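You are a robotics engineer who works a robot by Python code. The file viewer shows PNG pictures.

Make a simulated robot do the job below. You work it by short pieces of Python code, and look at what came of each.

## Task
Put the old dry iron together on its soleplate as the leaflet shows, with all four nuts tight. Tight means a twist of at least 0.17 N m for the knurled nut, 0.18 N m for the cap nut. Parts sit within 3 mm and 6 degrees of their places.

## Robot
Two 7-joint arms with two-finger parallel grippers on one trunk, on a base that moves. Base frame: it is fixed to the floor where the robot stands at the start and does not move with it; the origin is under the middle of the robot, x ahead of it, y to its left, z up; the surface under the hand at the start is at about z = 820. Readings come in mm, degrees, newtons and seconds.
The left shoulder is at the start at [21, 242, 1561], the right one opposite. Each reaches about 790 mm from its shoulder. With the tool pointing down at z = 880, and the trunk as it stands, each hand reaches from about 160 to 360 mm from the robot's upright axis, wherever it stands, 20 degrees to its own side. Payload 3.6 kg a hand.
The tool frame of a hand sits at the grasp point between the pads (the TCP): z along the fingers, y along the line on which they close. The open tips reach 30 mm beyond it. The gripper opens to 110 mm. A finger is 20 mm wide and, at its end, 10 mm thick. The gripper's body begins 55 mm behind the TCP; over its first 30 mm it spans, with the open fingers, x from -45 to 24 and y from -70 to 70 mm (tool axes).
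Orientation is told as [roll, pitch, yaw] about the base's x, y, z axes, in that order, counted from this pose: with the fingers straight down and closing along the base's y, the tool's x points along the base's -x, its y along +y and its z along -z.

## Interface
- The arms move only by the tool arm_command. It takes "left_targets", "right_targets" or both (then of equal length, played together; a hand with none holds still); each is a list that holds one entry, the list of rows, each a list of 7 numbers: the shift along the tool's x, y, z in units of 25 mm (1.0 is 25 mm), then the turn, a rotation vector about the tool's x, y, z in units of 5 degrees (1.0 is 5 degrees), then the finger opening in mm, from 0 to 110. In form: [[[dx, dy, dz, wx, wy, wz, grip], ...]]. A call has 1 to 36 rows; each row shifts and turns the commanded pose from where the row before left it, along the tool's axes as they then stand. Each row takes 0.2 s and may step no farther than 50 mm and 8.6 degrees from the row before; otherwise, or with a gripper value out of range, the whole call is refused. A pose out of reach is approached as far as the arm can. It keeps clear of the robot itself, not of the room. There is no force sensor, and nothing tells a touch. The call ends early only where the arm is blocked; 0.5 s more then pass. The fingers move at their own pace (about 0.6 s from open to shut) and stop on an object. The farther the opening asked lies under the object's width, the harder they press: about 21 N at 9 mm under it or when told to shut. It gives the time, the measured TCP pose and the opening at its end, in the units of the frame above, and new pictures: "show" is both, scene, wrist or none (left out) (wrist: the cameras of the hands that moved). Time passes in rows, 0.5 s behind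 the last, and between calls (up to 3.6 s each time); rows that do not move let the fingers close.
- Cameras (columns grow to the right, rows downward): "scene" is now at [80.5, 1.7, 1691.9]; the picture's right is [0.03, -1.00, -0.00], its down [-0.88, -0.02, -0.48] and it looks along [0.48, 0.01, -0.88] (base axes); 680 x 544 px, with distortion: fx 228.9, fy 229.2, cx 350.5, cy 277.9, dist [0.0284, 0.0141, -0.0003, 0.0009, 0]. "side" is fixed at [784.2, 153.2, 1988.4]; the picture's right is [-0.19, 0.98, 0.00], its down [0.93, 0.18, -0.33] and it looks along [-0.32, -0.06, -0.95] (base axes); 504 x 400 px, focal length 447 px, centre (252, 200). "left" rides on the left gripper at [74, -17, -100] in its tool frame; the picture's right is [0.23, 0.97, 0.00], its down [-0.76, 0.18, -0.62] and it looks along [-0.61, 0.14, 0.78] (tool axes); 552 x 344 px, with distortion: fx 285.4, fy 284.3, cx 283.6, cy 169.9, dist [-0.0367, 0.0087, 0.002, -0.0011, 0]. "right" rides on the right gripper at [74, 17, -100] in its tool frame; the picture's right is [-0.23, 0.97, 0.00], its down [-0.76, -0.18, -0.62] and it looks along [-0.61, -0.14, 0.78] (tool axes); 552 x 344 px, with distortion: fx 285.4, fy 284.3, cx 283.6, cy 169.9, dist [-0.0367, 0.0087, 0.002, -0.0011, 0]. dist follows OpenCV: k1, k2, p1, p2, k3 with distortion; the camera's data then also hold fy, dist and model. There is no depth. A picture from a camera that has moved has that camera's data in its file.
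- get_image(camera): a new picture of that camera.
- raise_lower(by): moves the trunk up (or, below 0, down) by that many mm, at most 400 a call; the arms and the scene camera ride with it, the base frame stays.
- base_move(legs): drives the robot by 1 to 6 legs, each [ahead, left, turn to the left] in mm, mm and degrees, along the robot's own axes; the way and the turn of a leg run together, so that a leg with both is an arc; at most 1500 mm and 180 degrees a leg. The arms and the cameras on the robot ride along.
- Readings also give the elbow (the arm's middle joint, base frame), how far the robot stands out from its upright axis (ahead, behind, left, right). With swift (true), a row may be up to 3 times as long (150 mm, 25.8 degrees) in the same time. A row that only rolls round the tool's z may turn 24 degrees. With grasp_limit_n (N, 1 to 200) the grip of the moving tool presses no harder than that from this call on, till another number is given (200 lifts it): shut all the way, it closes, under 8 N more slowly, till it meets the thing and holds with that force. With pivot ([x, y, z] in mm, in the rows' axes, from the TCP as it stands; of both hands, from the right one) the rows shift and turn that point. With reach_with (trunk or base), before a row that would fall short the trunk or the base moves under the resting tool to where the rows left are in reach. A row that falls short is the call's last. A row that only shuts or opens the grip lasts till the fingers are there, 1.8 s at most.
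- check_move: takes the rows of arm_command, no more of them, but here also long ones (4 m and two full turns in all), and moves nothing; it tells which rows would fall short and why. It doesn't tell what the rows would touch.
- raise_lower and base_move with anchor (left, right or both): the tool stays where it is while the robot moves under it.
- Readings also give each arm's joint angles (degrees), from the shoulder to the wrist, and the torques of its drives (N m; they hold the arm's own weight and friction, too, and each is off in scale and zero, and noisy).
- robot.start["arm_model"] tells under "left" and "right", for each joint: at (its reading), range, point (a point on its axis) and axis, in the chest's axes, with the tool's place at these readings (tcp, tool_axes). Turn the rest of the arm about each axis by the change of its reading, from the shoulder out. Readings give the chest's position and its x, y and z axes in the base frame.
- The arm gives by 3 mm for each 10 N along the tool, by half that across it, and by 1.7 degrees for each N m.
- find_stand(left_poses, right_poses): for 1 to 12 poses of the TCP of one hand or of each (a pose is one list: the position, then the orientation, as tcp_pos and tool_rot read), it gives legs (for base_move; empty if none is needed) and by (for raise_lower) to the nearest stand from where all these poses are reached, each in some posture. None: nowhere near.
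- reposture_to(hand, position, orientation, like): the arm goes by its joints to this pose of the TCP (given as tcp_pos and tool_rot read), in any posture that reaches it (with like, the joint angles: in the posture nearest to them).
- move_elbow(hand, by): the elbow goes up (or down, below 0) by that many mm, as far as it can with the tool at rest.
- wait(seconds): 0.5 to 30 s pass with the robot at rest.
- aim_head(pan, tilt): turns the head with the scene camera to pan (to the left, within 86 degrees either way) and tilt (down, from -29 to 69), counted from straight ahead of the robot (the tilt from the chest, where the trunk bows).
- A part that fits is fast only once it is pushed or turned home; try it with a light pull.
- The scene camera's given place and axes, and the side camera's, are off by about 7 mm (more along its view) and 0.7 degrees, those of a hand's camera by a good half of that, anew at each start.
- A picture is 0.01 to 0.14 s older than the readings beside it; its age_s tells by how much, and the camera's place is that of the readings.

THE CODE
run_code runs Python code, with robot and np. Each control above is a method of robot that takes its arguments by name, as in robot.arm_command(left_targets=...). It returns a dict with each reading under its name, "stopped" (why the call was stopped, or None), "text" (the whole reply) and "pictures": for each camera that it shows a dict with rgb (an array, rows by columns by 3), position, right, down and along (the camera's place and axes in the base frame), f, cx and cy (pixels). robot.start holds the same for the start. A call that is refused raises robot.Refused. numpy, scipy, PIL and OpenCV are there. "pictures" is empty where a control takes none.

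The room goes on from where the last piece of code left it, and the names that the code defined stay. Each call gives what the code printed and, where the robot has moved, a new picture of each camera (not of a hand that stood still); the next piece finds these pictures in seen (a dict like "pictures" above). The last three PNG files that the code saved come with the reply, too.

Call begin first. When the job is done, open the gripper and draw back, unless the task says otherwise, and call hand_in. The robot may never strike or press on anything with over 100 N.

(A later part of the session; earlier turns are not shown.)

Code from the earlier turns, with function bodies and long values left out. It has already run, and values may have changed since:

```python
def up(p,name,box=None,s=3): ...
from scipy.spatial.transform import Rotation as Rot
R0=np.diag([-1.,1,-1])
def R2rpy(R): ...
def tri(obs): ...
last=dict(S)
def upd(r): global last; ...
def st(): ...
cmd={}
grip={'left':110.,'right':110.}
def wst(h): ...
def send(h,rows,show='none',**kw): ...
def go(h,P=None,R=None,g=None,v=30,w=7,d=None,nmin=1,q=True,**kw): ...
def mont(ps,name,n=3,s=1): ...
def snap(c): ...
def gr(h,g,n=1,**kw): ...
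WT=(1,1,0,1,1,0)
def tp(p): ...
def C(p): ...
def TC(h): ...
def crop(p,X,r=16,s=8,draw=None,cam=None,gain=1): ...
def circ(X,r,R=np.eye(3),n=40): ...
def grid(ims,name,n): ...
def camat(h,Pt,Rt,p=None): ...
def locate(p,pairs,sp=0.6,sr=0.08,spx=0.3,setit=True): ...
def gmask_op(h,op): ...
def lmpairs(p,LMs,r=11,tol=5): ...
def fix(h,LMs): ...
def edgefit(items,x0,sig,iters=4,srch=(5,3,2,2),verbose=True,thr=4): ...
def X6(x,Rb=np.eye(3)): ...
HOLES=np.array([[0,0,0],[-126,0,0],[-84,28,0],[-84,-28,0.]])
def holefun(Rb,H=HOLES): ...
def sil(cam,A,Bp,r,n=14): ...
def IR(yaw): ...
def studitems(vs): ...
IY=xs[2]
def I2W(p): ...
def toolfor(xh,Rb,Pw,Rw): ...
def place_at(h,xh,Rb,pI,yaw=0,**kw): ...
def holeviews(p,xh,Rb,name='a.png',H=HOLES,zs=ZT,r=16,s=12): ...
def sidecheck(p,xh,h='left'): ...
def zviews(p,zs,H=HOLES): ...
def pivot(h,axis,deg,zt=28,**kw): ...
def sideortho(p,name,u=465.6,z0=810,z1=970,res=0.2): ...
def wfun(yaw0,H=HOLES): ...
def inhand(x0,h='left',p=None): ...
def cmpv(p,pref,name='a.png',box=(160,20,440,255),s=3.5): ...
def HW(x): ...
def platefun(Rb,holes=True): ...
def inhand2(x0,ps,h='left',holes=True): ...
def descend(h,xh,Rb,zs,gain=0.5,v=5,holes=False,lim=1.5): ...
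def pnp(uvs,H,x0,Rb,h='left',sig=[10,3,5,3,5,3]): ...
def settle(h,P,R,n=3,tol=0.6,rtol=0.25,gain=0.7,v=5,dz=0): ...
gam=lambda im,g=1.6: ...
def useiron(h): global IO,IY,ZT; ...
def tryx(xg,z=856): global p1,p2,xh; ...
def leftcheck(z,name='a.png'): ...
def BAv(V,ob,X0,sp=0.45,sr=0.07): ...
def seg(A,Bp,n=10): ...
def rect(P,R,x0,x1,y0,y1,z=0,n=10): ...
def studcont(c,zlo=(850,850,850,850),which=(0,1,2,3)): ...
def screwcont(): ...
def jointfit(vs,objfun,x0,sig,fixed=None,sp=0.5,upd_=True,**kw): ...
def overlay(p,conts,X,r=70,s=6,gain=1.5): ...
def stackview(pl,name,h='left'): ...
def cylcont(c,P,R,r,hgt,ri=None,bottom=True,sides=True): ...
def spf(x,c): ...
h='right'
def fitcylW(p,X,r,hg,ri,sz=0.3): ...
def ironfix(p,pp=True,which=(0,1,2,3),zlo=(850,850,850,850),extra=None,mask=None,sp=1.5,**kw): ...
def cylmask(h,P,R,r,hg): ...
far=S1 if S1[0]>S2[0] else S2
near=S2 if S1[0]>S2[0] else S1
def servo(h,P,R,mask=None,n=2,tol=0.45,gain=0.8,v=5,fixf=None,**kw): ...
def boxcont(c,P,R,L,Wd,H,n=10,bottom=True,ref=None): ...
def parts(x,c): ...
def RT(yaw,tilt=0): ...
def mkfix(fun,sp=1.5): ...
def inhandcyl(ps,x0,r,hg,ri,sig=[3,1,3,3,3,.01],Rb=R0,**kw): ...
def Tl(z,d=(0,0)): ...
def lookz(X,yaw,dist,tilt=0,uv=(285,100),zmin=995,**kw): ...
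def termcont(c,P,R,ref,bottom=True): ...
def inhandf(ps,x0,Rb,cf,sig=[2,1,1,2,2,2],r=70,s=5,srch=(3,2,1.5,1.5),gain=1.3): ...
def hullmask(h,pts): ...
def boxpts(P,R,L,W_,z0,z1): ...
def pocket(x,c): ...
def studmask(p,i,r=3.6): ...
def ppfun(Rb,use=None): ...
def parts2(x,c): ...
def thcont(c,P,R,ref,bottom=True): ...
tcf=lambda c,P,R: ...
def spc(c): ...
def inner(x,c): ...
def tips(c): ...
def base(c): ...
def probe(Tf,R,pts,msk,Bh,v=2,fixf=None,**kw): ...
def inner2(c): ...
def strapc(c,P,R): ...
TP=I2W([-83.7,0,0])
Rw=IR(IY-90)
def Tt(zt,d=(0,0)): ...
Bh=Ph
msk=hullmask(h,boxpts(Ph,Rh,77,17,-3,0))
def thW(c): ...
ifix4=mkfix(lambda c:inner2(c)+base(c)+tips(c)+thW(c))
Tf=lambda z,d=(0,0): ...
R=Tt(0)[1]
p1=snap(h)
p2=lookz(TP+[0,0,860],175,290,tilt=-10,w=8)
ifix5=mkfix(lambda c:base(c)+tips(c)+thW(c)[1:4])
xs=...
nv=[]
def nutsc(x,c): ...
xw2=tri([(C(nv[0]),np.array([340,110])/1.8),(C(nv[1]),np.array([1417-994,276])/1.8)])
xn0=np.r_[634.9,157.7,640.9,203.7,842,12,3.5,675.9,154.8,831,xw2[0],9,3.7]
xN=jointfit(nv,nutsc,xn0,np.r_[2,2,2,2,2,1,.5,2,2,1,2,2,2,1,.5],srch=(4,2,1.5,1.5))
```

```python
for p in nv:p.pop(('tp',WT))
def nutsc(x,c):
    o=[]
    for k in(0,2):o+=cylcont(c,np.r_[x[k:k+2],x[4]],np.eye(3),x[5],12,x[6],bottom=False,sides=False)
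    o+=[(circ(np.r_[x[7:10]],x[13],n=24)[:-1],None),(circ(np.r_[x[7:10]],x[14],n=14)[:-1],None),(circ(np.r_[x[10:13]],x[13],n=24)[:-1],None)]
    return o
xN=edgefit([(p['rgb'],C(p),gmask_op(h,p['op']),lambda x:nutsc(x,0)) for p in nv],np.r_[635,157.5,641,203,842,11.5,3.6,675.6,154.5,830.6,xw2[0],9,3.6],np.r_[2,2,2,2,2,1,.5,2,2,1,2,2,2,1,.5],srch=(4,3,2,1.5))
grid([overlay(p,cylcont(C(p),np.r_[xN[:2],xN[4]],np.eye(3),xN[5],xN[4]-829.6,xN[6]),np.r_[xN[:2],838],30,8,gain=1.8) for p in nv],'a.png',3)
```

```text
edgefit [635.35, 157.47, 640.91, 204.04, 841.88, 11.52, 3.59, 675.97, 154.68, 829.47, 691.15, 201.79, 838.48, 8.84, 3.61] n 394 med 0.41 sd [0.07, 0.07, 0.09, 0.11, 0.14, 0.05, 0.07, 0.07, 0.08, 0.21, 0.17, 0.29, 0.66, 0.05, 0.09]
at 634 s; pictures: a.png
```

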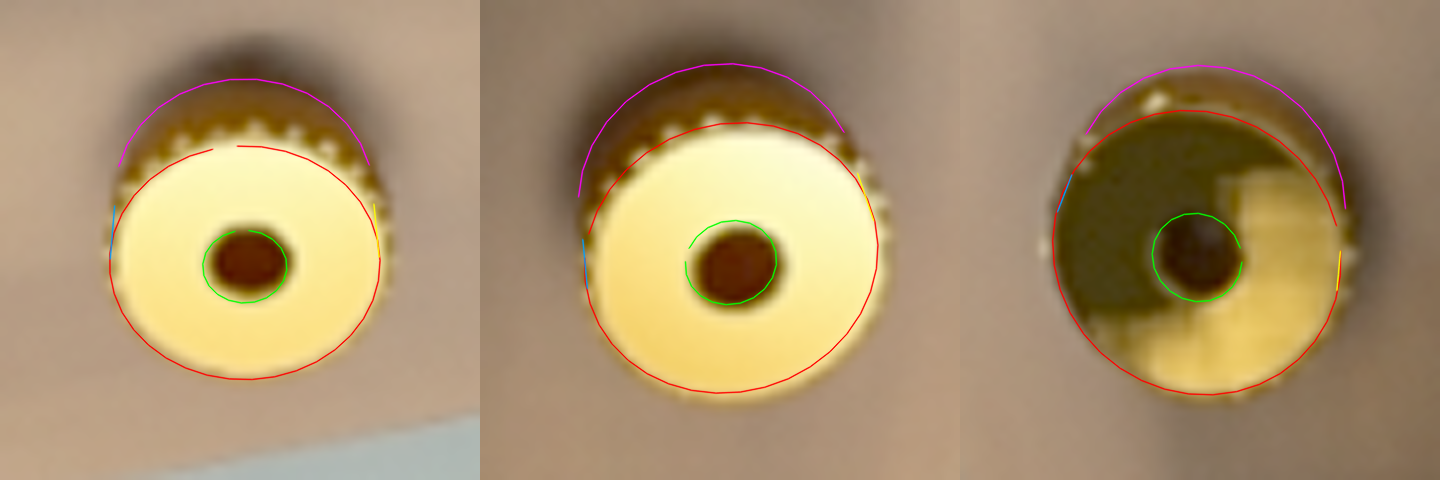

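```python
NK=[np.r_[xN[0:2],841.8],np.r_[xN[2:4],841.8]]
def nutc(c,P,R,bottom=False):return cylcont(c,P,R,11.55,12.2,3.55,bottom=bottom,sides=False)
def picknut(X,yaw,others=()):
    R=RT(yaw);Pg=X+[0,0,20.7]
    go(h,Pg+[0,0,70],R,g=36,w=8)
    nf=mkfix(lambda c:nutc(c,X,np.eye(3))+sum([nutc(c,Y,np.eye(3)) for Y in others],[]),sp=np.array([1.5,1.5,.3]).mean())
    def fx_(p,mask=None,**kw):
        c=C(p);fx=nutc(c,X,np.eye(3))+sum([nutc(c,Y,np.eye(3)) for Y in others],[])
        x=edgefit([(p['rgb'],c,gmask_op(h,p['op']),lambda x:[(a-np.r_[x[:2],0],po) for a,po in fx])],np.zeros(2),[3,3],verbose=False,srch=(4,2,1.5,1.5))
        P,R=tp(p);x=np.r_[x,0];p['tp',WT]=(P+x,R);print('fix',x.round(2).tolist(),'tool-cmd',(P+x-p['cmd'][0]).round(2).tolist());return fx
    p=servo(h,Pg+[0,0,16],R,n=2,v=12,fixf=fx_)
    p=servo(h,Pg,R,n=2,v=6,fixf=fx_)
    P_,R_=tp(p);x0=R_.T@(X-P_);print('in tool',x0)
    a=overlay(p,p['fx'],X,50,7)
    gr(h,0,grasp_limit_n=200);p1=snap(h)
    go(h,d=[0,0,15],v=5,q=False);go(h,d=[0,0,45],v=15);p2=snap(h)
    xh,b=inhandf([p2],np.r_[x0[0],0,x0[2],0,0,0],R0,nutc,sig=[2,.5,.4,.5,1,.01],r=50,s=7)
    grid([a,b],'a.png',2);return xh,p2
go(h,[640,150,970],[0,0,-175],q=False,w=8)
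xh,p2=picknut(NK[0],105,[NK[1]])
```

```text
right [634.5 158.6 933.1] [  0.3   0.1 104.9] op 35.9 err [-0.9  1.2  0.6] [-0.2  0.3 -0.1] elb [ 475.3  -61.  1220.6] q [  79    5 -103   62 -121   85  111]
fix [-0.61, 0.49, 0.0] tool-cmd [-0.42, 1.29, 2.09]
fix [-0.58, 0.21, 0.0] tool-cmd [-0.1, 0.21, 0.49]
fix [-0.33, 0.49, 0.0] tool-cmd [-0.01, 0.01, 0.65]
in tool [-0.1  0.  21.3]
opening 22.0
right [634.3 156.7 923. ] [ -0.1   0.2 105.1] op 22.0 err [-1.  -0.8  0.5] [-0.2 -0.1  0.1] elb [ 471.1  -60.4 1214.6] q [  78    4 -103   61 -122   83  111]
edgefit [-1.01, 0.13, 21.38, -0.21, 0.54, -0.0] n 38 med 0.17 sd [0.24, 0.1, 0.38, 0.56, 0.67, 0.01]
at 645 s; pictures: scene, right, side, a.png
```

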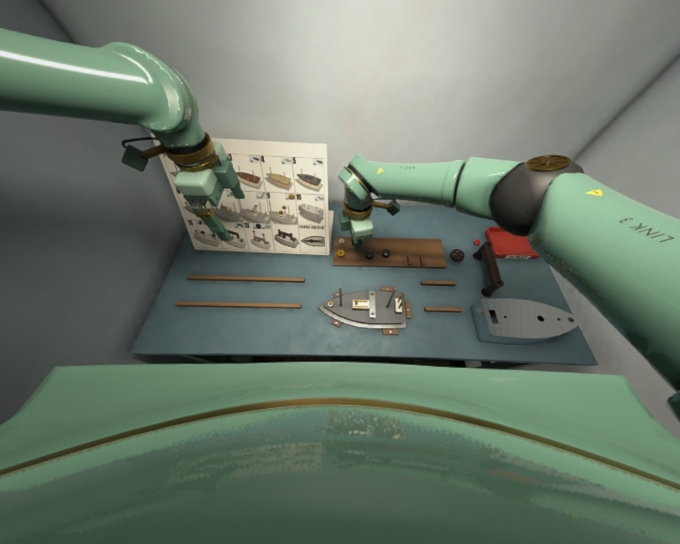

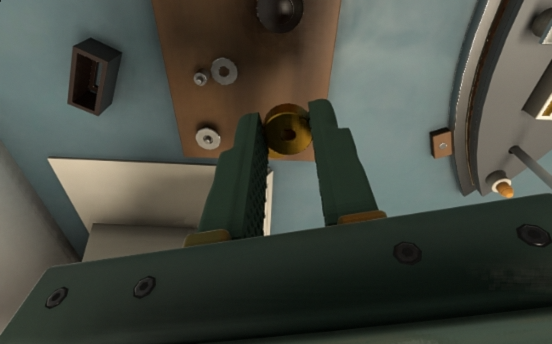

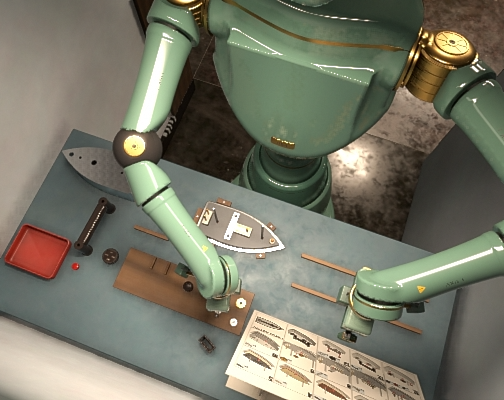

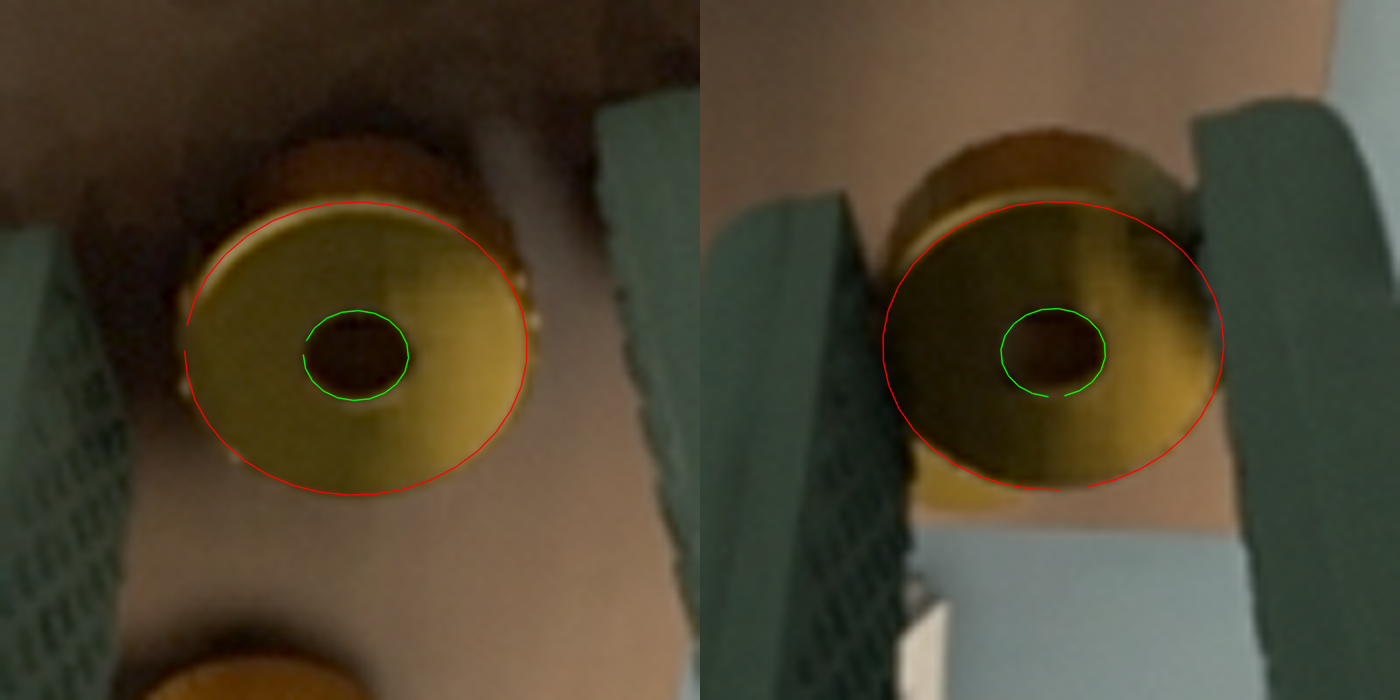

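```python
BOXES=[((-33,24),(-70,70),(-100,-55)),((-45,24),(-18,18),(-100,-55)),((58,100),(-3,37),(-132,-93))]
def clear(P,R,op=36):
    bx=BOXES+[((-12,12),(op/2,op/2+19),(-55,10)),((-12,12),(-op/2-19,-op/2),(-55,10))]
    m=1e9
    for i in(0,1):
        pts=(I2W(HOLES[i])+np.c_[np.zeros(60),np.zeros(60),np.linspace(846,959,60)]-P)@R
        for b in bx:
            lo=np.array([a[0] for a in b]);hi=np.array([a[1] for a in b])
            m=min(m,np.linalg.norm(np.maximum(np.maximum(lo-pts,pts-hi),0),axis=1).min()-3)
    return round(float(m),1)
print([(y,clear(near+[0,0,895],RT(y))) for y in range(185,60,-10)])
print([(y,clear(far+[0,0,895],RT(y))) for y in range(115,-10,-10)])
go(h,[635,157,1020],v=20,q=False)
go(h,near+[0,0,1020],RT(165),v=20,w=6)
R=RT(165)
go(h,near+[0,0,935],R,v=12)
p=snap(h);xh,b=inhandf([p2,p],xh,R0,nutc,sig=[2,.5,.4,.5,1,.01],r=50,s=7)
Ph,Rh=X6(xh,R0);Bh=Ph-Rh[:,2]*12.2;msk=cylmask(h,Ph,Rh,12.5,12.5)
def strapW(c):return strapc(c,*X6(xs,IR(IY-90)))[:4]
ifix6=mkfix(lambda c:base(c)+tips(c)+thW(c)[1:4:1]+strapW(c))
def Tn(zb,d=(0,0),S_=None):return (near if S_ is None else S_)+[d[0],d[1],zb]-R@Bh
p=servo(h,Tn(895),R,msk,n=2,v=8,fixf=ifix6,thr=3)
grid([overlay(p,p['fx'],near+[0,0,870],87,4,gain=1.8)[:696,:696],b[:696,:696]],'a.png',2)
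```

```text
[(185, -3.0), (175, 4.3), (165, 10.7), (155, 15.0), (145, 12.0), (135, 8.2), (125, 16.3), (115, 23.0), (105, 20.9), (95, 17.4), (85, 12.6), (75, 6.6), (65, -0.5)]
[(115, -1.1), (105, 6.1), (95, 12.2), (85, 17.1), (75, 20.7), (65, 22.8), (55, 17.3), (45, 8.4), (35, 11.7), (25, 14.9), (15, 11.1), (5, 4.8), (-5, -2.5)]
right [ 437.9  110.5 1020.6] [ -0.2   0.2 164.7] op 22.0 err [ 0.3 -1.4  0.6] [ 0.1 -0.2 -0.3] elb [ 469.1 -160.4 1296.1] q [  94   23 -110  125 -127   87   93]
right [438.3 111.5 934.6] [ -0.1   0.1 164.7] op 22.0 err [ 0.6 -0.4 -0.4] [ 0.1 -0.1 -0.3] elb [ 468.7 -150.  1244.4] q [  84   21 -116  117 -136   81   94]
edgefit [-0.99, 0.05, 21.47, -0.29, 0.91, -0.0] n 78 med 0.24 sd [0.24, 0.08, 0.39, 0.46, 0.55, 0.01]
fix [0.65, -0.9, -1.79] tool-cmd [-0.74, -0.7, -1.17] [0.12, -0.17, -0.27]
fix [-0.21, 0.4, -1.55] tool-cmd [0.08, -0.96, -0.16] [0.05, -0.12, 0.25]
at 652 s; pictures: scene, right, side, a.png
```

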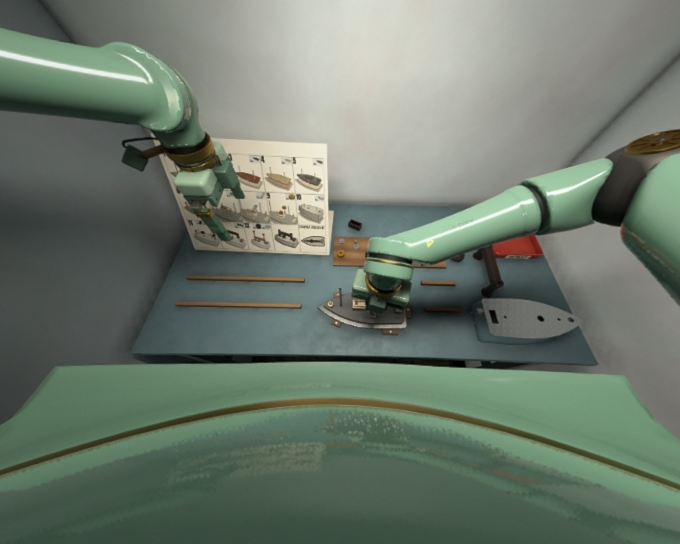

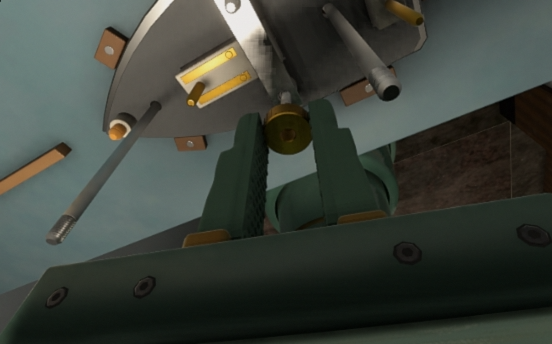

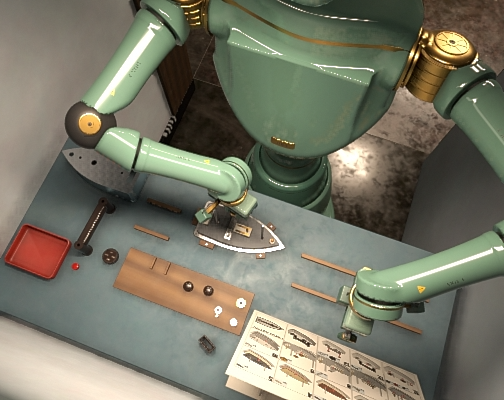

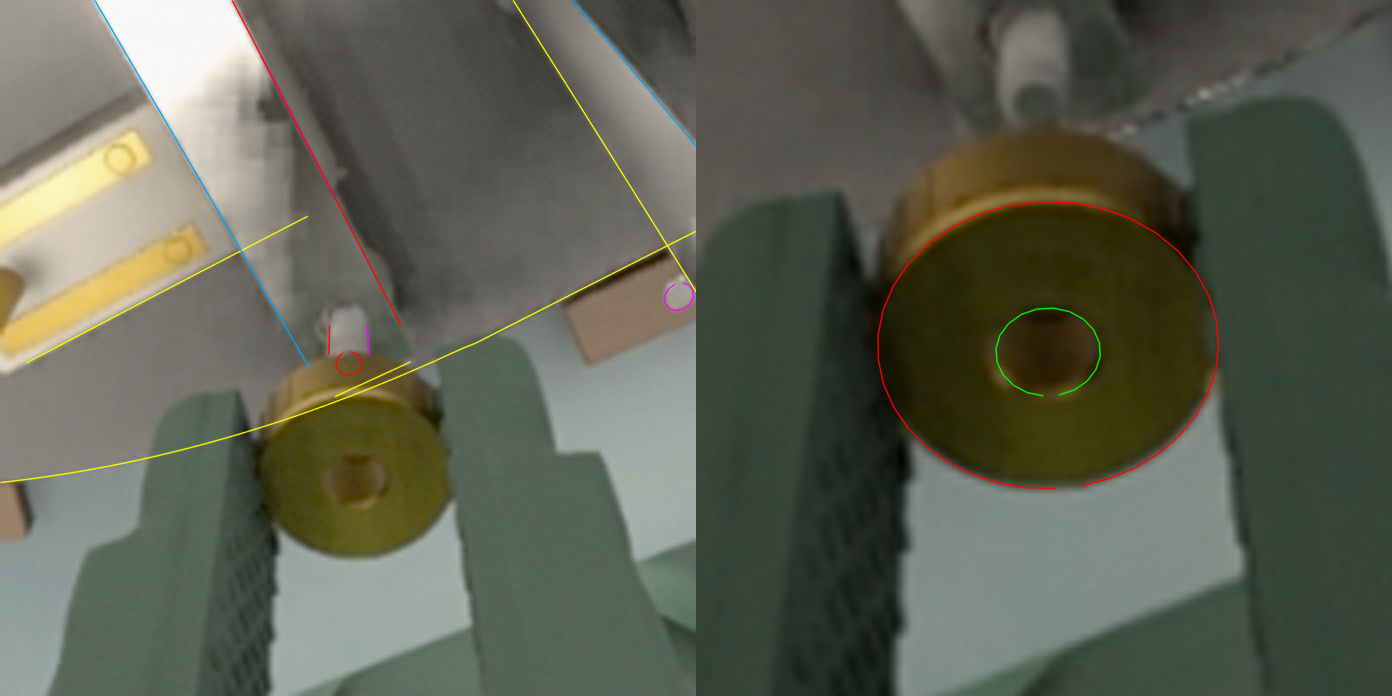

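```python
SN=near+[0,0.3,0]
Tf=lambda z,d=(0,0):Tn(z,d,SN)
p=servo(h,Tf(878.5),R,msk,n=3,tol=.35,v=6,fixf=ifix6,thr=3)
p=probe(Tf,R,[(875,(0,0)),(872.5,(0,0)),(870,(0,0))],msk,Bh,fixf=ifix6,thr=3)
x2,b=inhandf([p],xh,R0,nutc,sig=[2,.5,2,.5,1,.01],r=50,s=7);print(last['right_joint torques'])
up(b,'a.png',None,1)
```

```text
fix [0.23, 0.75, -1.22] tool-cmd [0.62, 0.0, -0.66] [0.15, -0.14, 0.29]
fix [0.42, -0.58, -1.1] tool-cmd [-0.47, 0.96, 0.26] [-0.26, 0.22, -0.15]
fix [0.89, -0.07, -1.18] tool-cmd [0.74, 0.1, -0.25] [-0.24, 0.25, -0.06]
cmd 875 (0, 0) -> [  0.   -1.  875.6] raw [  0.9  -0.9 877.9] rot [-0.3  0.2 -0.1]
cmd 872.5 (0, 0) -> [ -0.3  -0.4 873.2] raw [ -0.6   0.1 873.6] rot [-0.1 -0.2 -0. ]
cmd 870 (0, 0) -> [ -0.2  -0.2 870.5] raw [ -1.1  -0.2 871.6] rot [-0.2 -0.2  0. ]
edgefit [-1.17, -0.08, 21.73, -0.26, 0.8, -0.0] n 40 med 0.18 sd [0.56, 0.14, 0.93, 0.48, 0.82, 0.01]
[13.05, -1.75, 5.44, 1.88, -0.43, -0.25, -0.11]
at 656 s; pictures: scene, right, side, a.png
```

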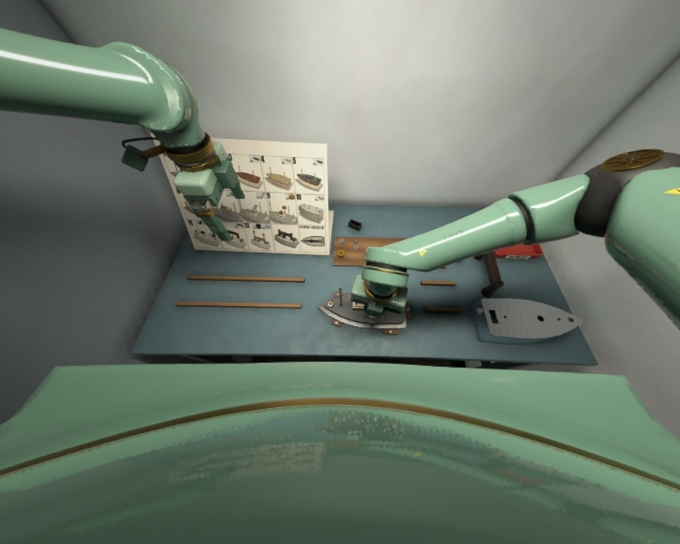

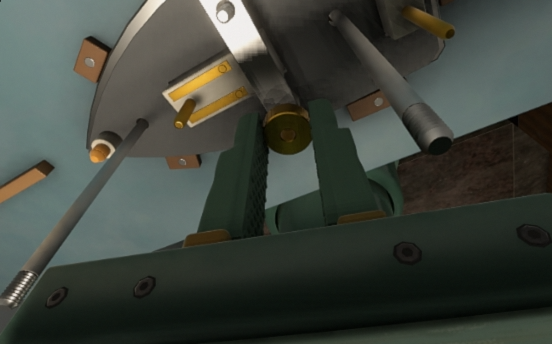

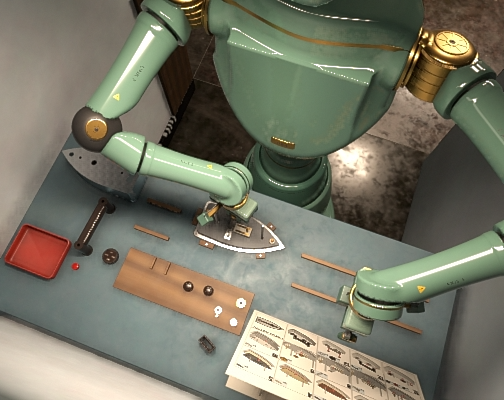

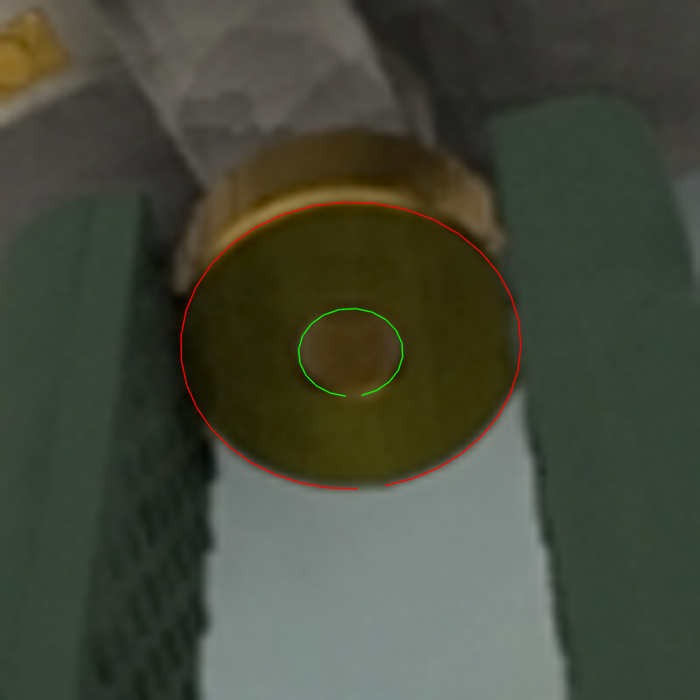

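```python
import io,contextlib
def down_until(Tf,R,zs,msk,Bh,fixf,lag=1.6,**kw):
    for z in zs:
        p=probe(Tf,R,[(z,(0,0))],msk,Bh,fixf=fixf,**kw);P_,R_=tp(p);zz=(P_+R_@Bh-(Tf(0)+R@Bh))[2]
        print('    torq',last['right_joint torques'])
        if zz-z>lag:break
    return p,zz
p,zz=down_until(Tf,R,[868,866,864,862,860.5],msk,Bh,ifix6,thr=3)
x2,b=inhandf([p],xh,R0,nutc,sig=[2,.5,2,.5,1,.01],r=50,s=7)
up(b,'a.png',None,1)
```

```text
cmd 868 (0, 0) -> [ -0.2  -0.1 868.2] raw [  0.2  -0.6 870.2] rot [-0.2 -0.1 -0. ]
    torq [13.52, -1.46, 5.45, 2.09, -0.44, -0.15, -0.1]
cmd 866 (0, 0) -> [ -0.7  -0.1 865.8] raw [  0.    0.2 867.4] rot [-0.2 -0.1 -0.1]
    torq [13.98, -0.43, 5.85, 1.33, -0.48, -0.32, -0.07]
cmd 864 (0, 0) -> [ -0.7  -0.1 865.8] raw [  0.    0.2 867.4] rot [-0.2 -0.1 -0.1]
    torq [11.98, -1.52, 4.53, 0.23, -0.99, -0.36, -0.04]
edgefit [-1.42, -0.08, 22.26, -0.3, 0.73, -0.0] n 40 med 0.23 sd [0.57, 0.14, 0.96, 0.47, 0.86, 0.01]
at 658 s; pictures: scene, right, side, a.png
```

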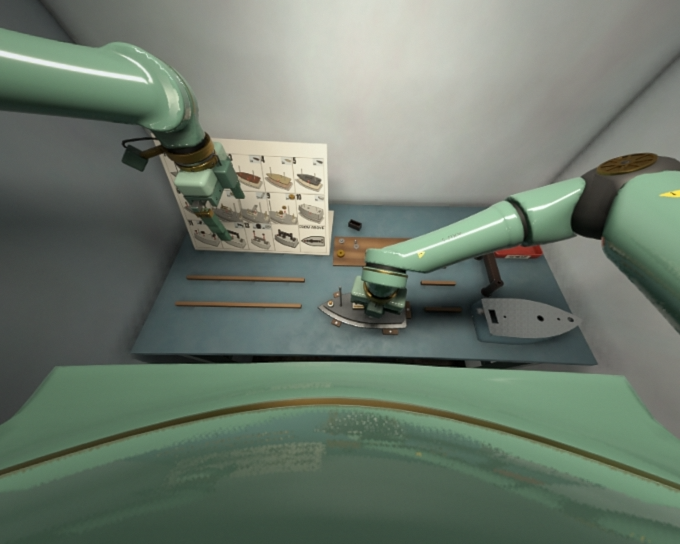

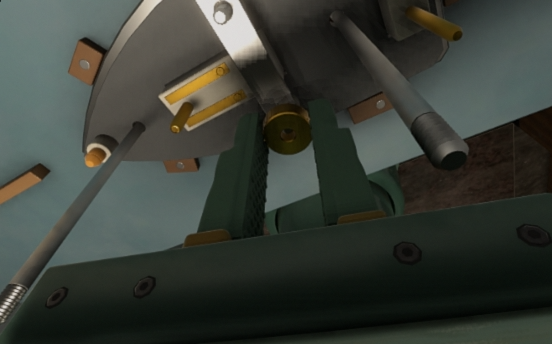

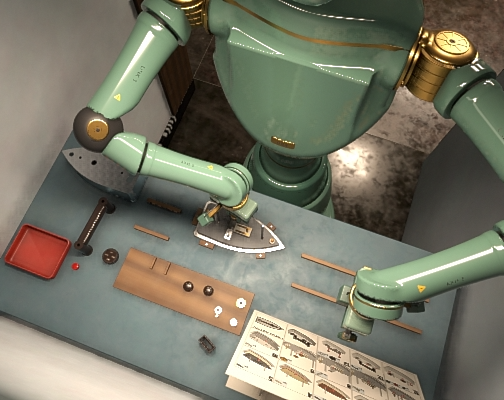

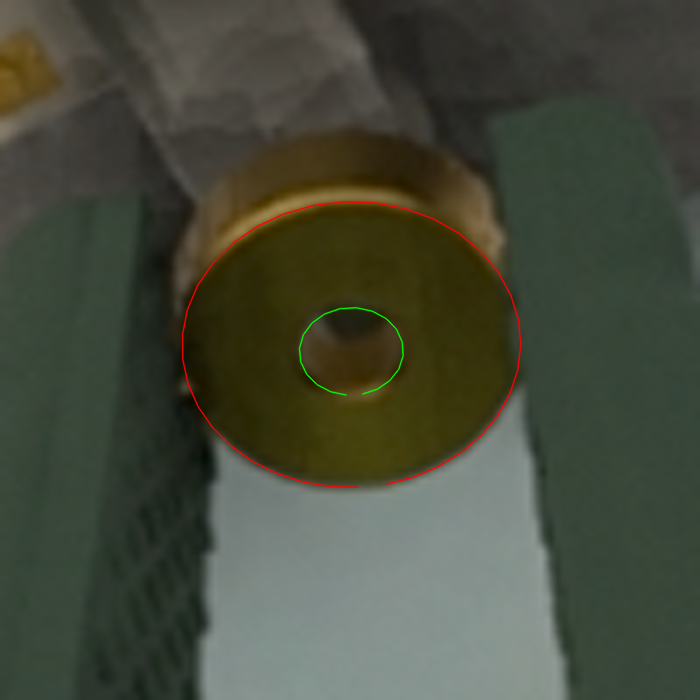

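```python
def tq(n=4):
    a=[]
    for i in range(n):
        r=upd(robot.wait(seconds=0.5));a.append(r[h+'_joint torques'])
    return np.mean(a,0),np.std(a,0)
def npose(S_,yaw,zb,B_):
    R=RT(yaw);return S_+[0,0,zb]-R@B_,R
def nstate(S_,B_,fixf,msk,tag='',n=3,**kw):
    t,s=tq(n);p=snap(h)
    with contextlib.redirect_stdout(io.StringIO()):p['fx']=fixf(p,mask=msk,**kw)
    P_,R_=tp(p);dy=np.degrees(Rot.from_matrix(R_@cmd[h][1].T).as_rotvec())
    print(tag,'yaw',round(R2rpy(cmd[h][1])[2]),'nut',(P_+R_@B_-S_).round(1),'drot',dy.round(2).tolist(),'t7 %.3f sd %.3f'%(t[6],s[6]),'op',last[h+'_opening'],'q7',round(last[h+'_joint angles'][6]))
    return p
go(h,*npose(SN,165,865,Bh),q=False);ps=[nstate(SN,Bh,ifix6,msk,thr=3)]
for y in (145,125,105,86):
    go(h,*npose(SN,y,864.7,Bh),w=5,q=False);ps.append(nstate(SN,Bh,ifix6,msk,thr=3))
grid([crop(p,xh[:3],38,5,cam=TC(h),gain=1.6) for p in ps],'a.png',5)
```

```text
yaw 165 nut [ -0.7  -0.1 865.8] drot [-0.23, -0.1, -0.08] t7 -0.097 sd 0.037 op 22.0 q7 94
 yaw 145 nut [ -0.6   0.2 865.2] drot [-0.01, 0.08, 0.18] t7 -0.047 sd 0.009 op 22.0 q7 110
 yaw 125 nut [ -0.6   0.3 865.2] drot [0.13, 0.08, 0.13] t7 -0.040 sd 0.008 op 22.0 q7 127
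 yaw 105 nut [ -0.3   0.2 865. ] drot [0.14, -0.0, 0.09] t7 -0.053 sd 0.039 op 22.0 q7 143
 yaw 86 nut [  0.    0.3 865.6] drot [0.11, -0.01, 0.3] t7 -0.123 sd 0.046 op 22.0 q7 158
at 670 s; pictures: scene, right, side, a.png
```

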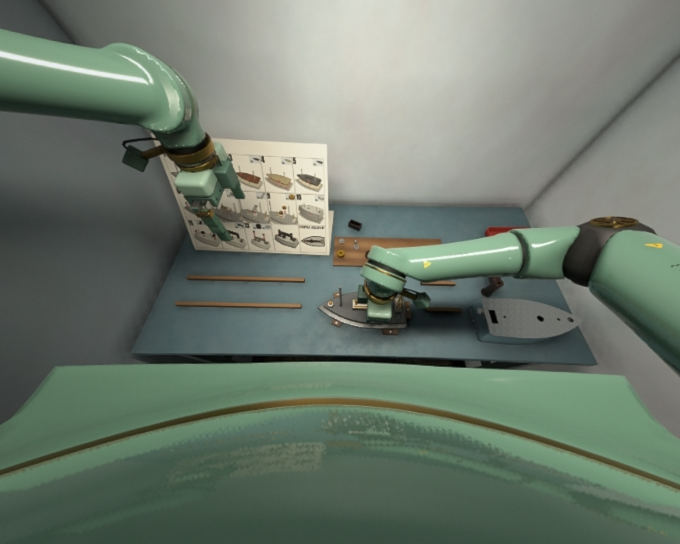

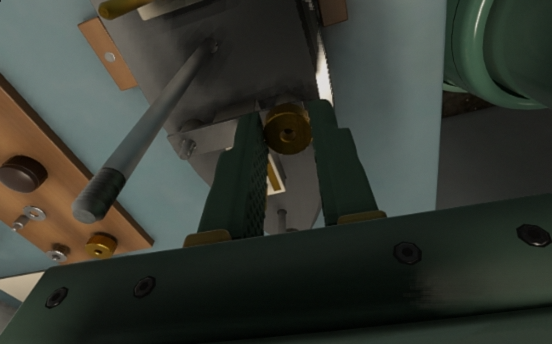

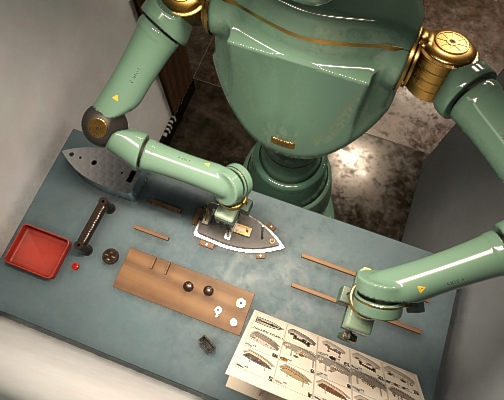

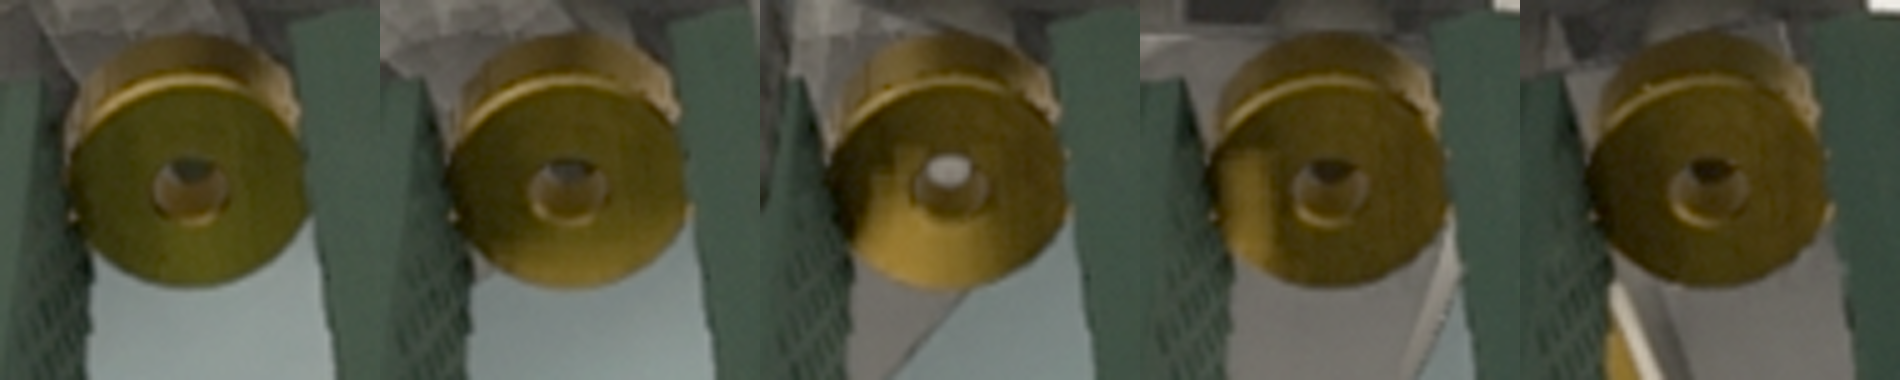

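```python
def stroke(S_,y0,y1,zt,fixf,msk,dz=0.6,op=33,n=3,w=6,tag='',B_=np.array([0,0,0.]),**kw):
    gr_=lambda g:(grip.__setitem__(h,float(g)),send(h,[[0,0,0,0,0,0,float(g)]]))
    gr_(op)
    go(h,*npose(S_,y0,zt,B_),w=8,q=False)
    p0=snap(h)
    with contextlib.redirect_stdout(io.StringIO()):p0['fx']=fixf(p0,mask=msk,**kw)
    e=tp(p0)[0]-cmd[h][0]
    if np.abs(e[:2]).max()>0.5:
        P,R=cmd[h];cmd[h]=(P+0.7*e*[1,1,0],R);go(h,P,R,q=False)
    gr_(0)
    go(h,*npose(S_,y1,zt-dz,B_),w=w,q=False)
    p=nstate(S_,B_,fixf,msk,tag=tag,n=n,**kw);p['p0']=p0
    return p
msk=cylmask(h,np.array([0,0,17.]),R0,13,17)
def nuttop(p,S_,z0=876,r=11.55,ri=3.55):
    c=C(p);fun=lambda x:cylcont(c,np.r_[S_[:2]+x[:2],x[2]],np.eye(3),r,12,ri,bottom=False,sides=False)
    x=edgefit([(p['rgb'],c,gmask_op(h,p['op']),fun)],[0,0,z0],[.15,.15,3],srch=(4,2,1.5,1.5),verbose=False,thr=3);return x.round(2).tolist()
ps=[]
for i in range(3):
    p=stroke(SN,166,86,896.5,ifix6,msk,thr=3,tag=str(i));ps.append(p);print('  top before',nuttop(p['p0'],SN),'after',nuttop(p,SN))
grid([crop(q,SN+[0,0,876],38,6,gain=1.6) for p in ps for q in (p['p0'],p)],'a.png',4)
```

```text
0 yaw 86 nut [  0.1   0.4 896. ] drot [-0.12, -0.04, 0.15] t7 -0.130 sd 0.014 op 22.4 q7 159
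  top before [0.0, -0.39, 878.91] after [0.0, -0.76, 878.96]
1 yaw 86 nut [  0.   -0.4 896.2] drot [-0.18, -0.2, 0.12] t7 -0.037 sd 0.019 op 22.5 q7 159
  top before [0.05, -0.37, 878.74] after [0.11, -0.08, 877.81]
2 yaw 86 nut [  0.1  -0.2 897.6] drot [-0.22, 0.02, 0.04] t7 -0.103 sd 0.031 op 22.2 q7 158
  top before [0.1, -0.38, 878.57] after [0.06, -0.09, 877.76]
at 697 s; pictures: scene, side, a.png
```

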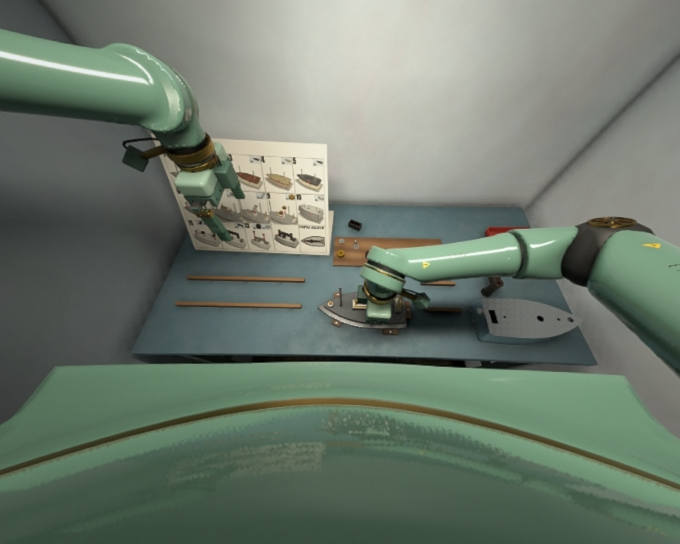

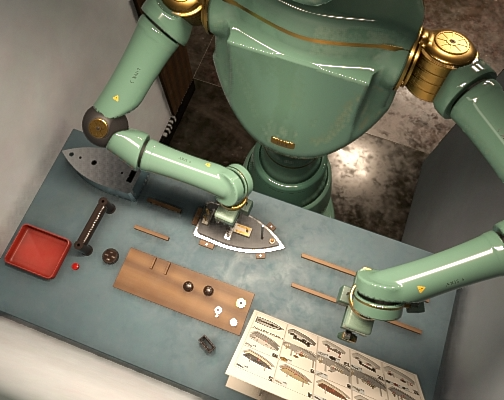

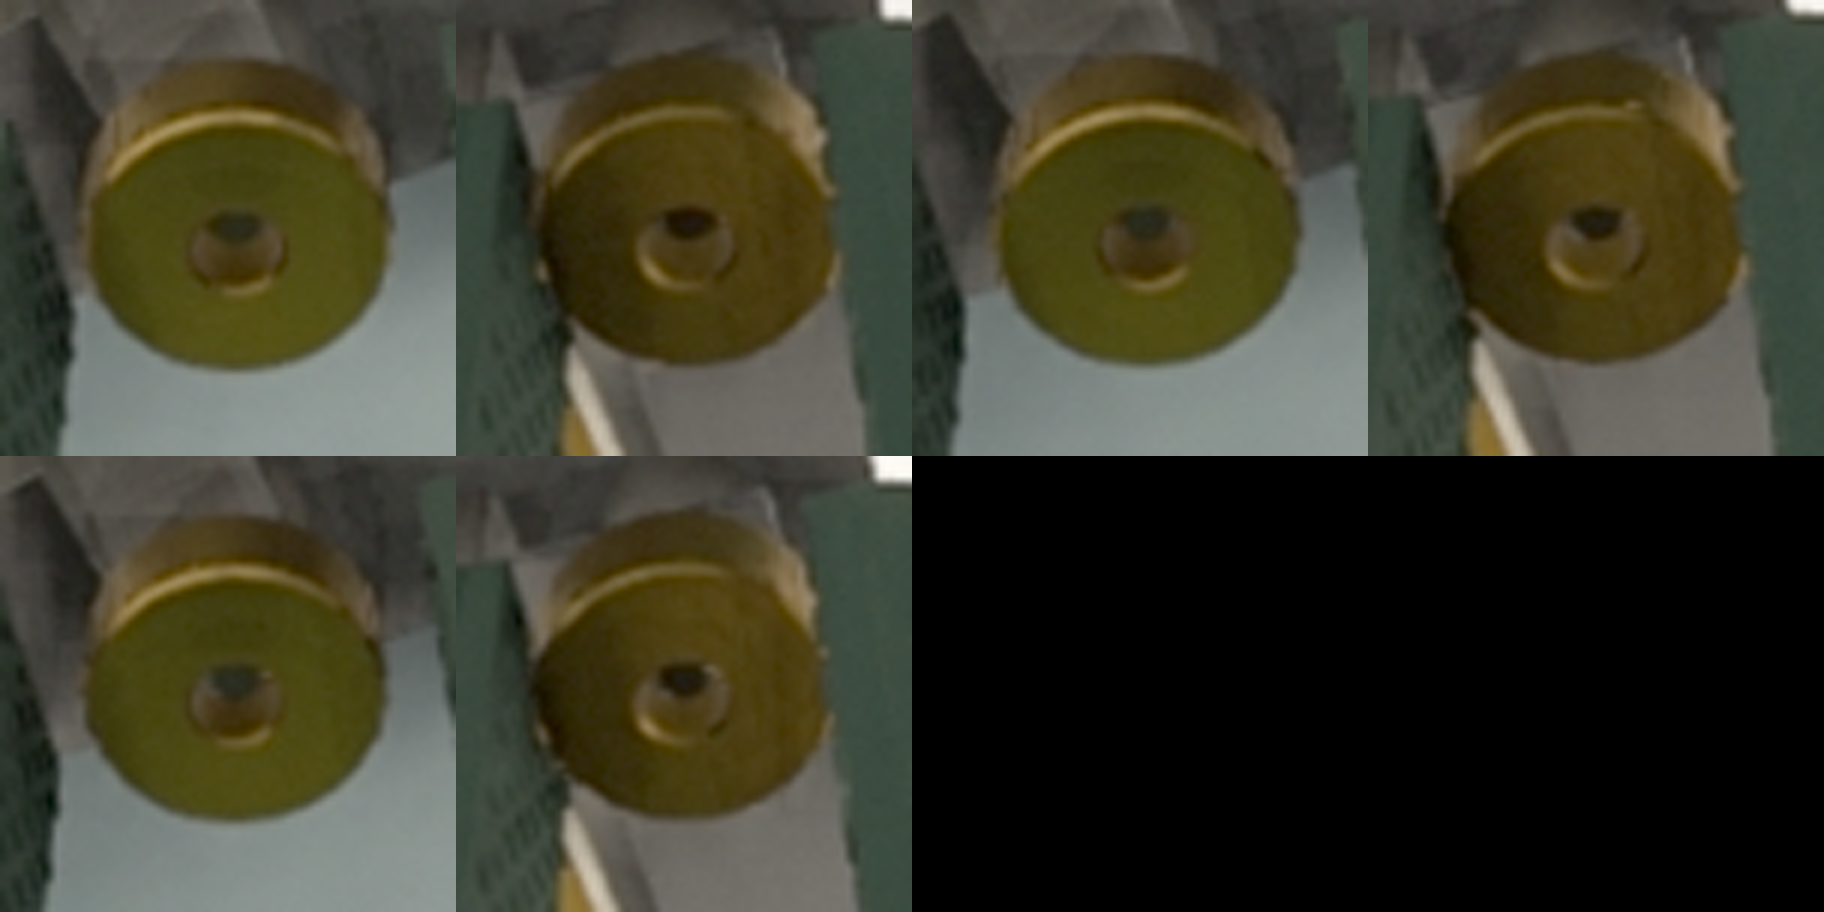

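```python
def tipdepth(p,S_,z0=878):
    c=C(p)
    def fun(x):
        X=np.r_[S_[:2]+x[:2],x[2]]
        return [(circ(X,11.55,n=36)[:-1],None),(circ(X,3.55,n=20)[:-1],None)]
    x=edgefit([(p['rgb'],c,gmask_op(h,p['op']),fun)],[0,0,z0],[3,3,.01],srch=(4,2,1.5,1.5),verbose=False,thr=3)
    return np.r_[S_[:2]+x[:2],z0]
allp=list(ps)
for i in range(6):
    p=stroke(SN,168,84,896,ifix6,msk,thr=3,tag=str(i+3),n=2);allp.append(p);print('  top before',nuttop(p['p0'],SN),'after',nuttop(p,SN))
grid([crop(p,tipdepth(p,SN),14,12,gain=1.6) for p in allp],'a.png',5)
```

```text
3 yaw 84 nut [  0.    0.  897.7] drot [-0.23, -0.13, -0.07] t7 -0.005 sd 0.025 op 22.4 q7 161
  top before [0.01, -0.38, 878.33] after [0.15, -0.01, 877.49]
4 yaw 84 nut [  0.1  -0.5 898.5] drot [-0.19, 0.06, -0.22] t7 -0.065 sd 0.035 op 22.5 q7 160
  top before [-0.03, -0.16, 877.9] after [0.14, 0.04, 877.44]
5 yaw 84 nut [  0.1  -1.  899.9] drot [-0.21, 0.16, 0.23] t7 -0.005 sd 0.045 op 22.7 q7 161
  top before [-1.35, 0.23, 875.97] after [0.15, -0.04, 877.17]
6 yaw 84 nut [  0.1  -0.4 901.1] drot [-0.18, 0.02, 0.09] t7 -0.050 sd 0.060 op 22.2 q7 161
  top before [-0.92, -0.01, 876.31] after [0.36, 0.02, 876.59]
7 yaw 84 nut [  0.2  -0.1 902.1] drot [0.29, 0.07, -0.02] t7 -0.095 sd 0.035 op 22.4 q7 160
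  top before [-0.86, 0.1, 876.32] after [0.42, 0.01, 876.83]
8 yaw 84 nut [  0.2  -0.1 903.2] drot [-0.13, 0.12, 0.23] t7 -0.035 sd 0.005 op 22.2 q7 160
  top before [-1.24, 0.22, 875.31] after [0.32, -0.0, 876.54]
at 748 s; pictures: scene, right, side, a.png
```

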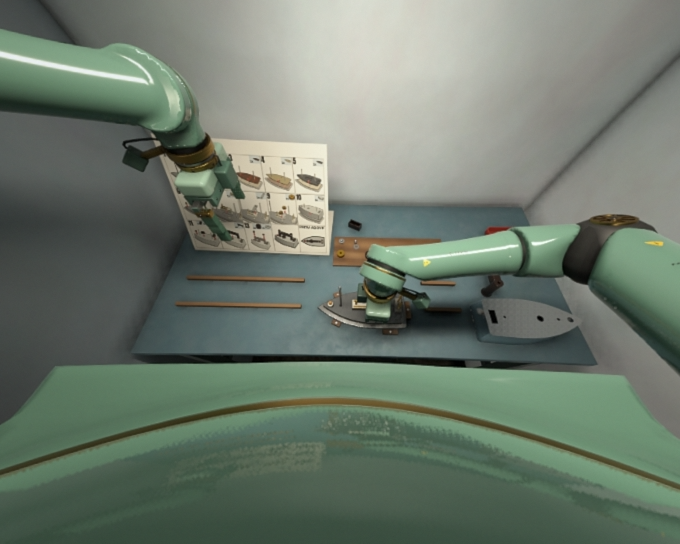

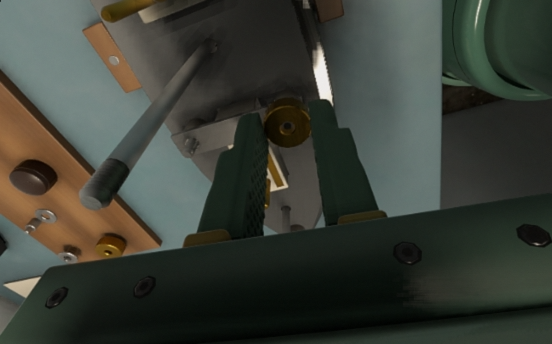

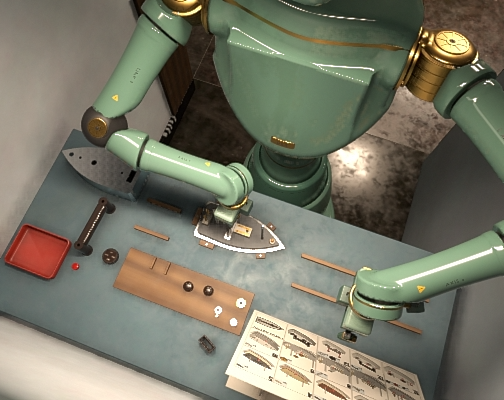

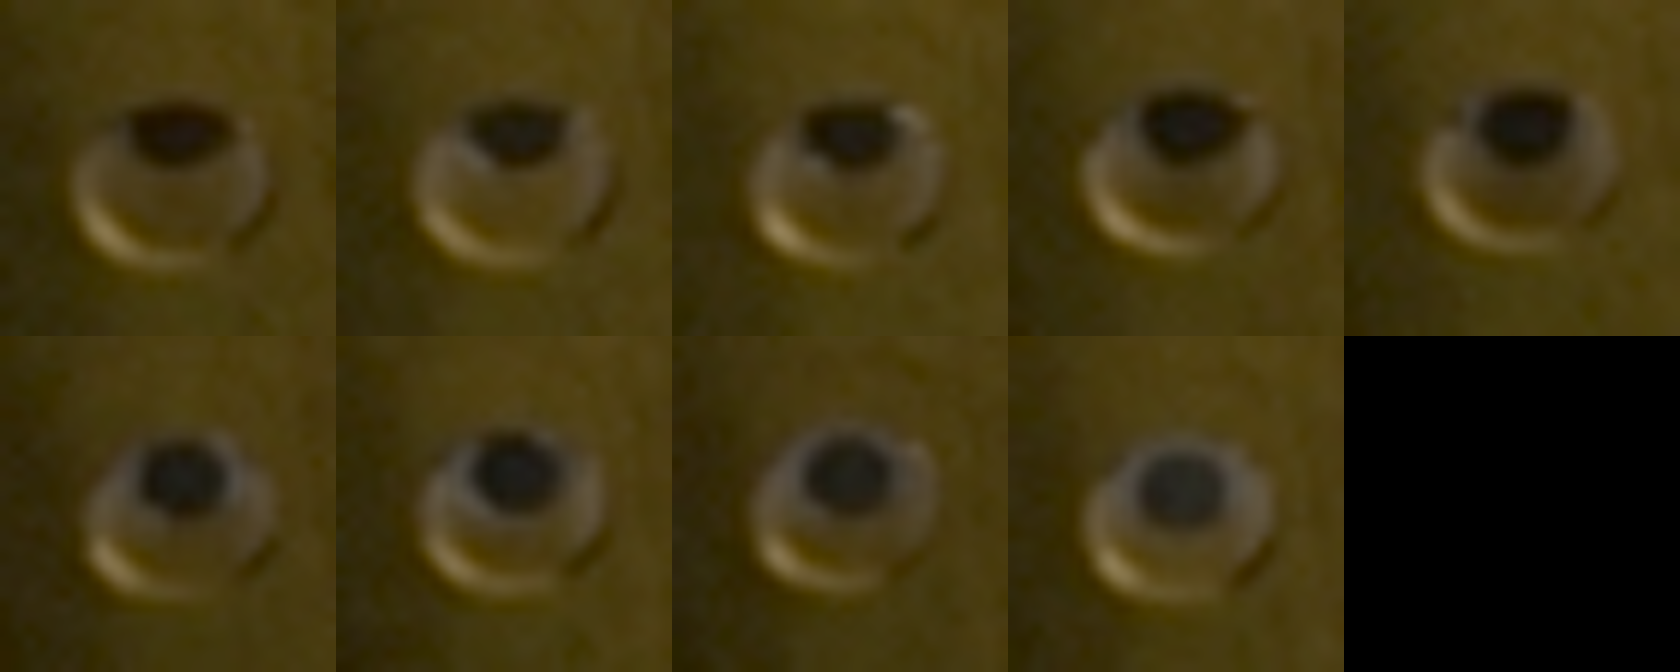

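```python
def stroke(S_,y0,y1,zt,fixf,msk,dz=0.3,op=33,n=3,w=6,tag='',B_=np.array([0,0,0.]),**kw):
    gr_=lambda g:(grip.__setitem__(h,float(g)),send(h,[[0,0,0,0,0,0,float(g)]]))
    gr_(op)
    go(h,*npose(S_,y0,zt,B_),w=8,q=False)
    for k in range(2):
        p0=snap(h)
        with contextlib.redirect_stdout(io.StringIO()):p0['fx']=fixf(p0,mask=msk,**kw)
        e=tp(p0)[0]-cmd[h][0];er=Rot.from_matrix(tp(p0)[1]@cmd[h][1].T).as_rotvec()
        if np.abs(e[:2]).max()<0.6 and abs(e[2])<1:break
        P,R=cmd[h];cmd[h]=(P+0.8*e,Rot.from_rotvec(.5*er).as_matrix()@R);go(h,P,R,q=False)
    gr_(0)
    go(h,*npose(S_,y1,zt-dz,B_),w=w,q=False)
    p=nstate(S_,B_,fixf,msk,tag=tag,n=n,**kw);p['p0']=p0
    return p
for i in range(5):
    p=stroke(SN,168,84,896,ifix6,msk,thr=3,tag=str(i+9),n=2);allp.append(p);print('  top after',nuttop(p,SN))
grid([crop(p,tipdepth(p,SN,876),14,12,gain=1.6) for p in allp[-5:]],'a.png',5)
```

```text
9 yaw 84 nut [  0.1  -0.2 896.6] drot [-0.1, -0.03, 0.24] t7 -0.120 sd 0.070 op 22.6 q7 161
  top after [0.25, -0.01, 876.21]
10 yaw 84 nut [  0.    0.2 895.2] drot [0.12, -0.09, -0.08] t7 -0.095 sd 0.015 op 22.6 q7 161
  top after [-0.01, -0.07, 875.78]
11 yaw 84 nut [  0.   -0.4 895.9] drot [0.01, -0.25, -0.25] t7 -0.190 sd 0.020 op 22.4 q7 160
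  top after [-0.05, -0.08, 875.4]
12 yaw 84 nut [ -0.   -0.6 895.6] drot [0.04, -0.08, -0.43] t7 -0.035 sd 0.015 op 22.4 q7 161
  top after [0.01, -0.04, 875.32]
13 yaw 84 nut [  0.   -0.5 896. ] drot [-0.23, 0.1, -0.35] t7 -0.050 sd 0.020 op 22.2 q7 161
  top after [0.03, -0.12, 875.28]
at 790 s; pictures: scene, right, side, a.png
```

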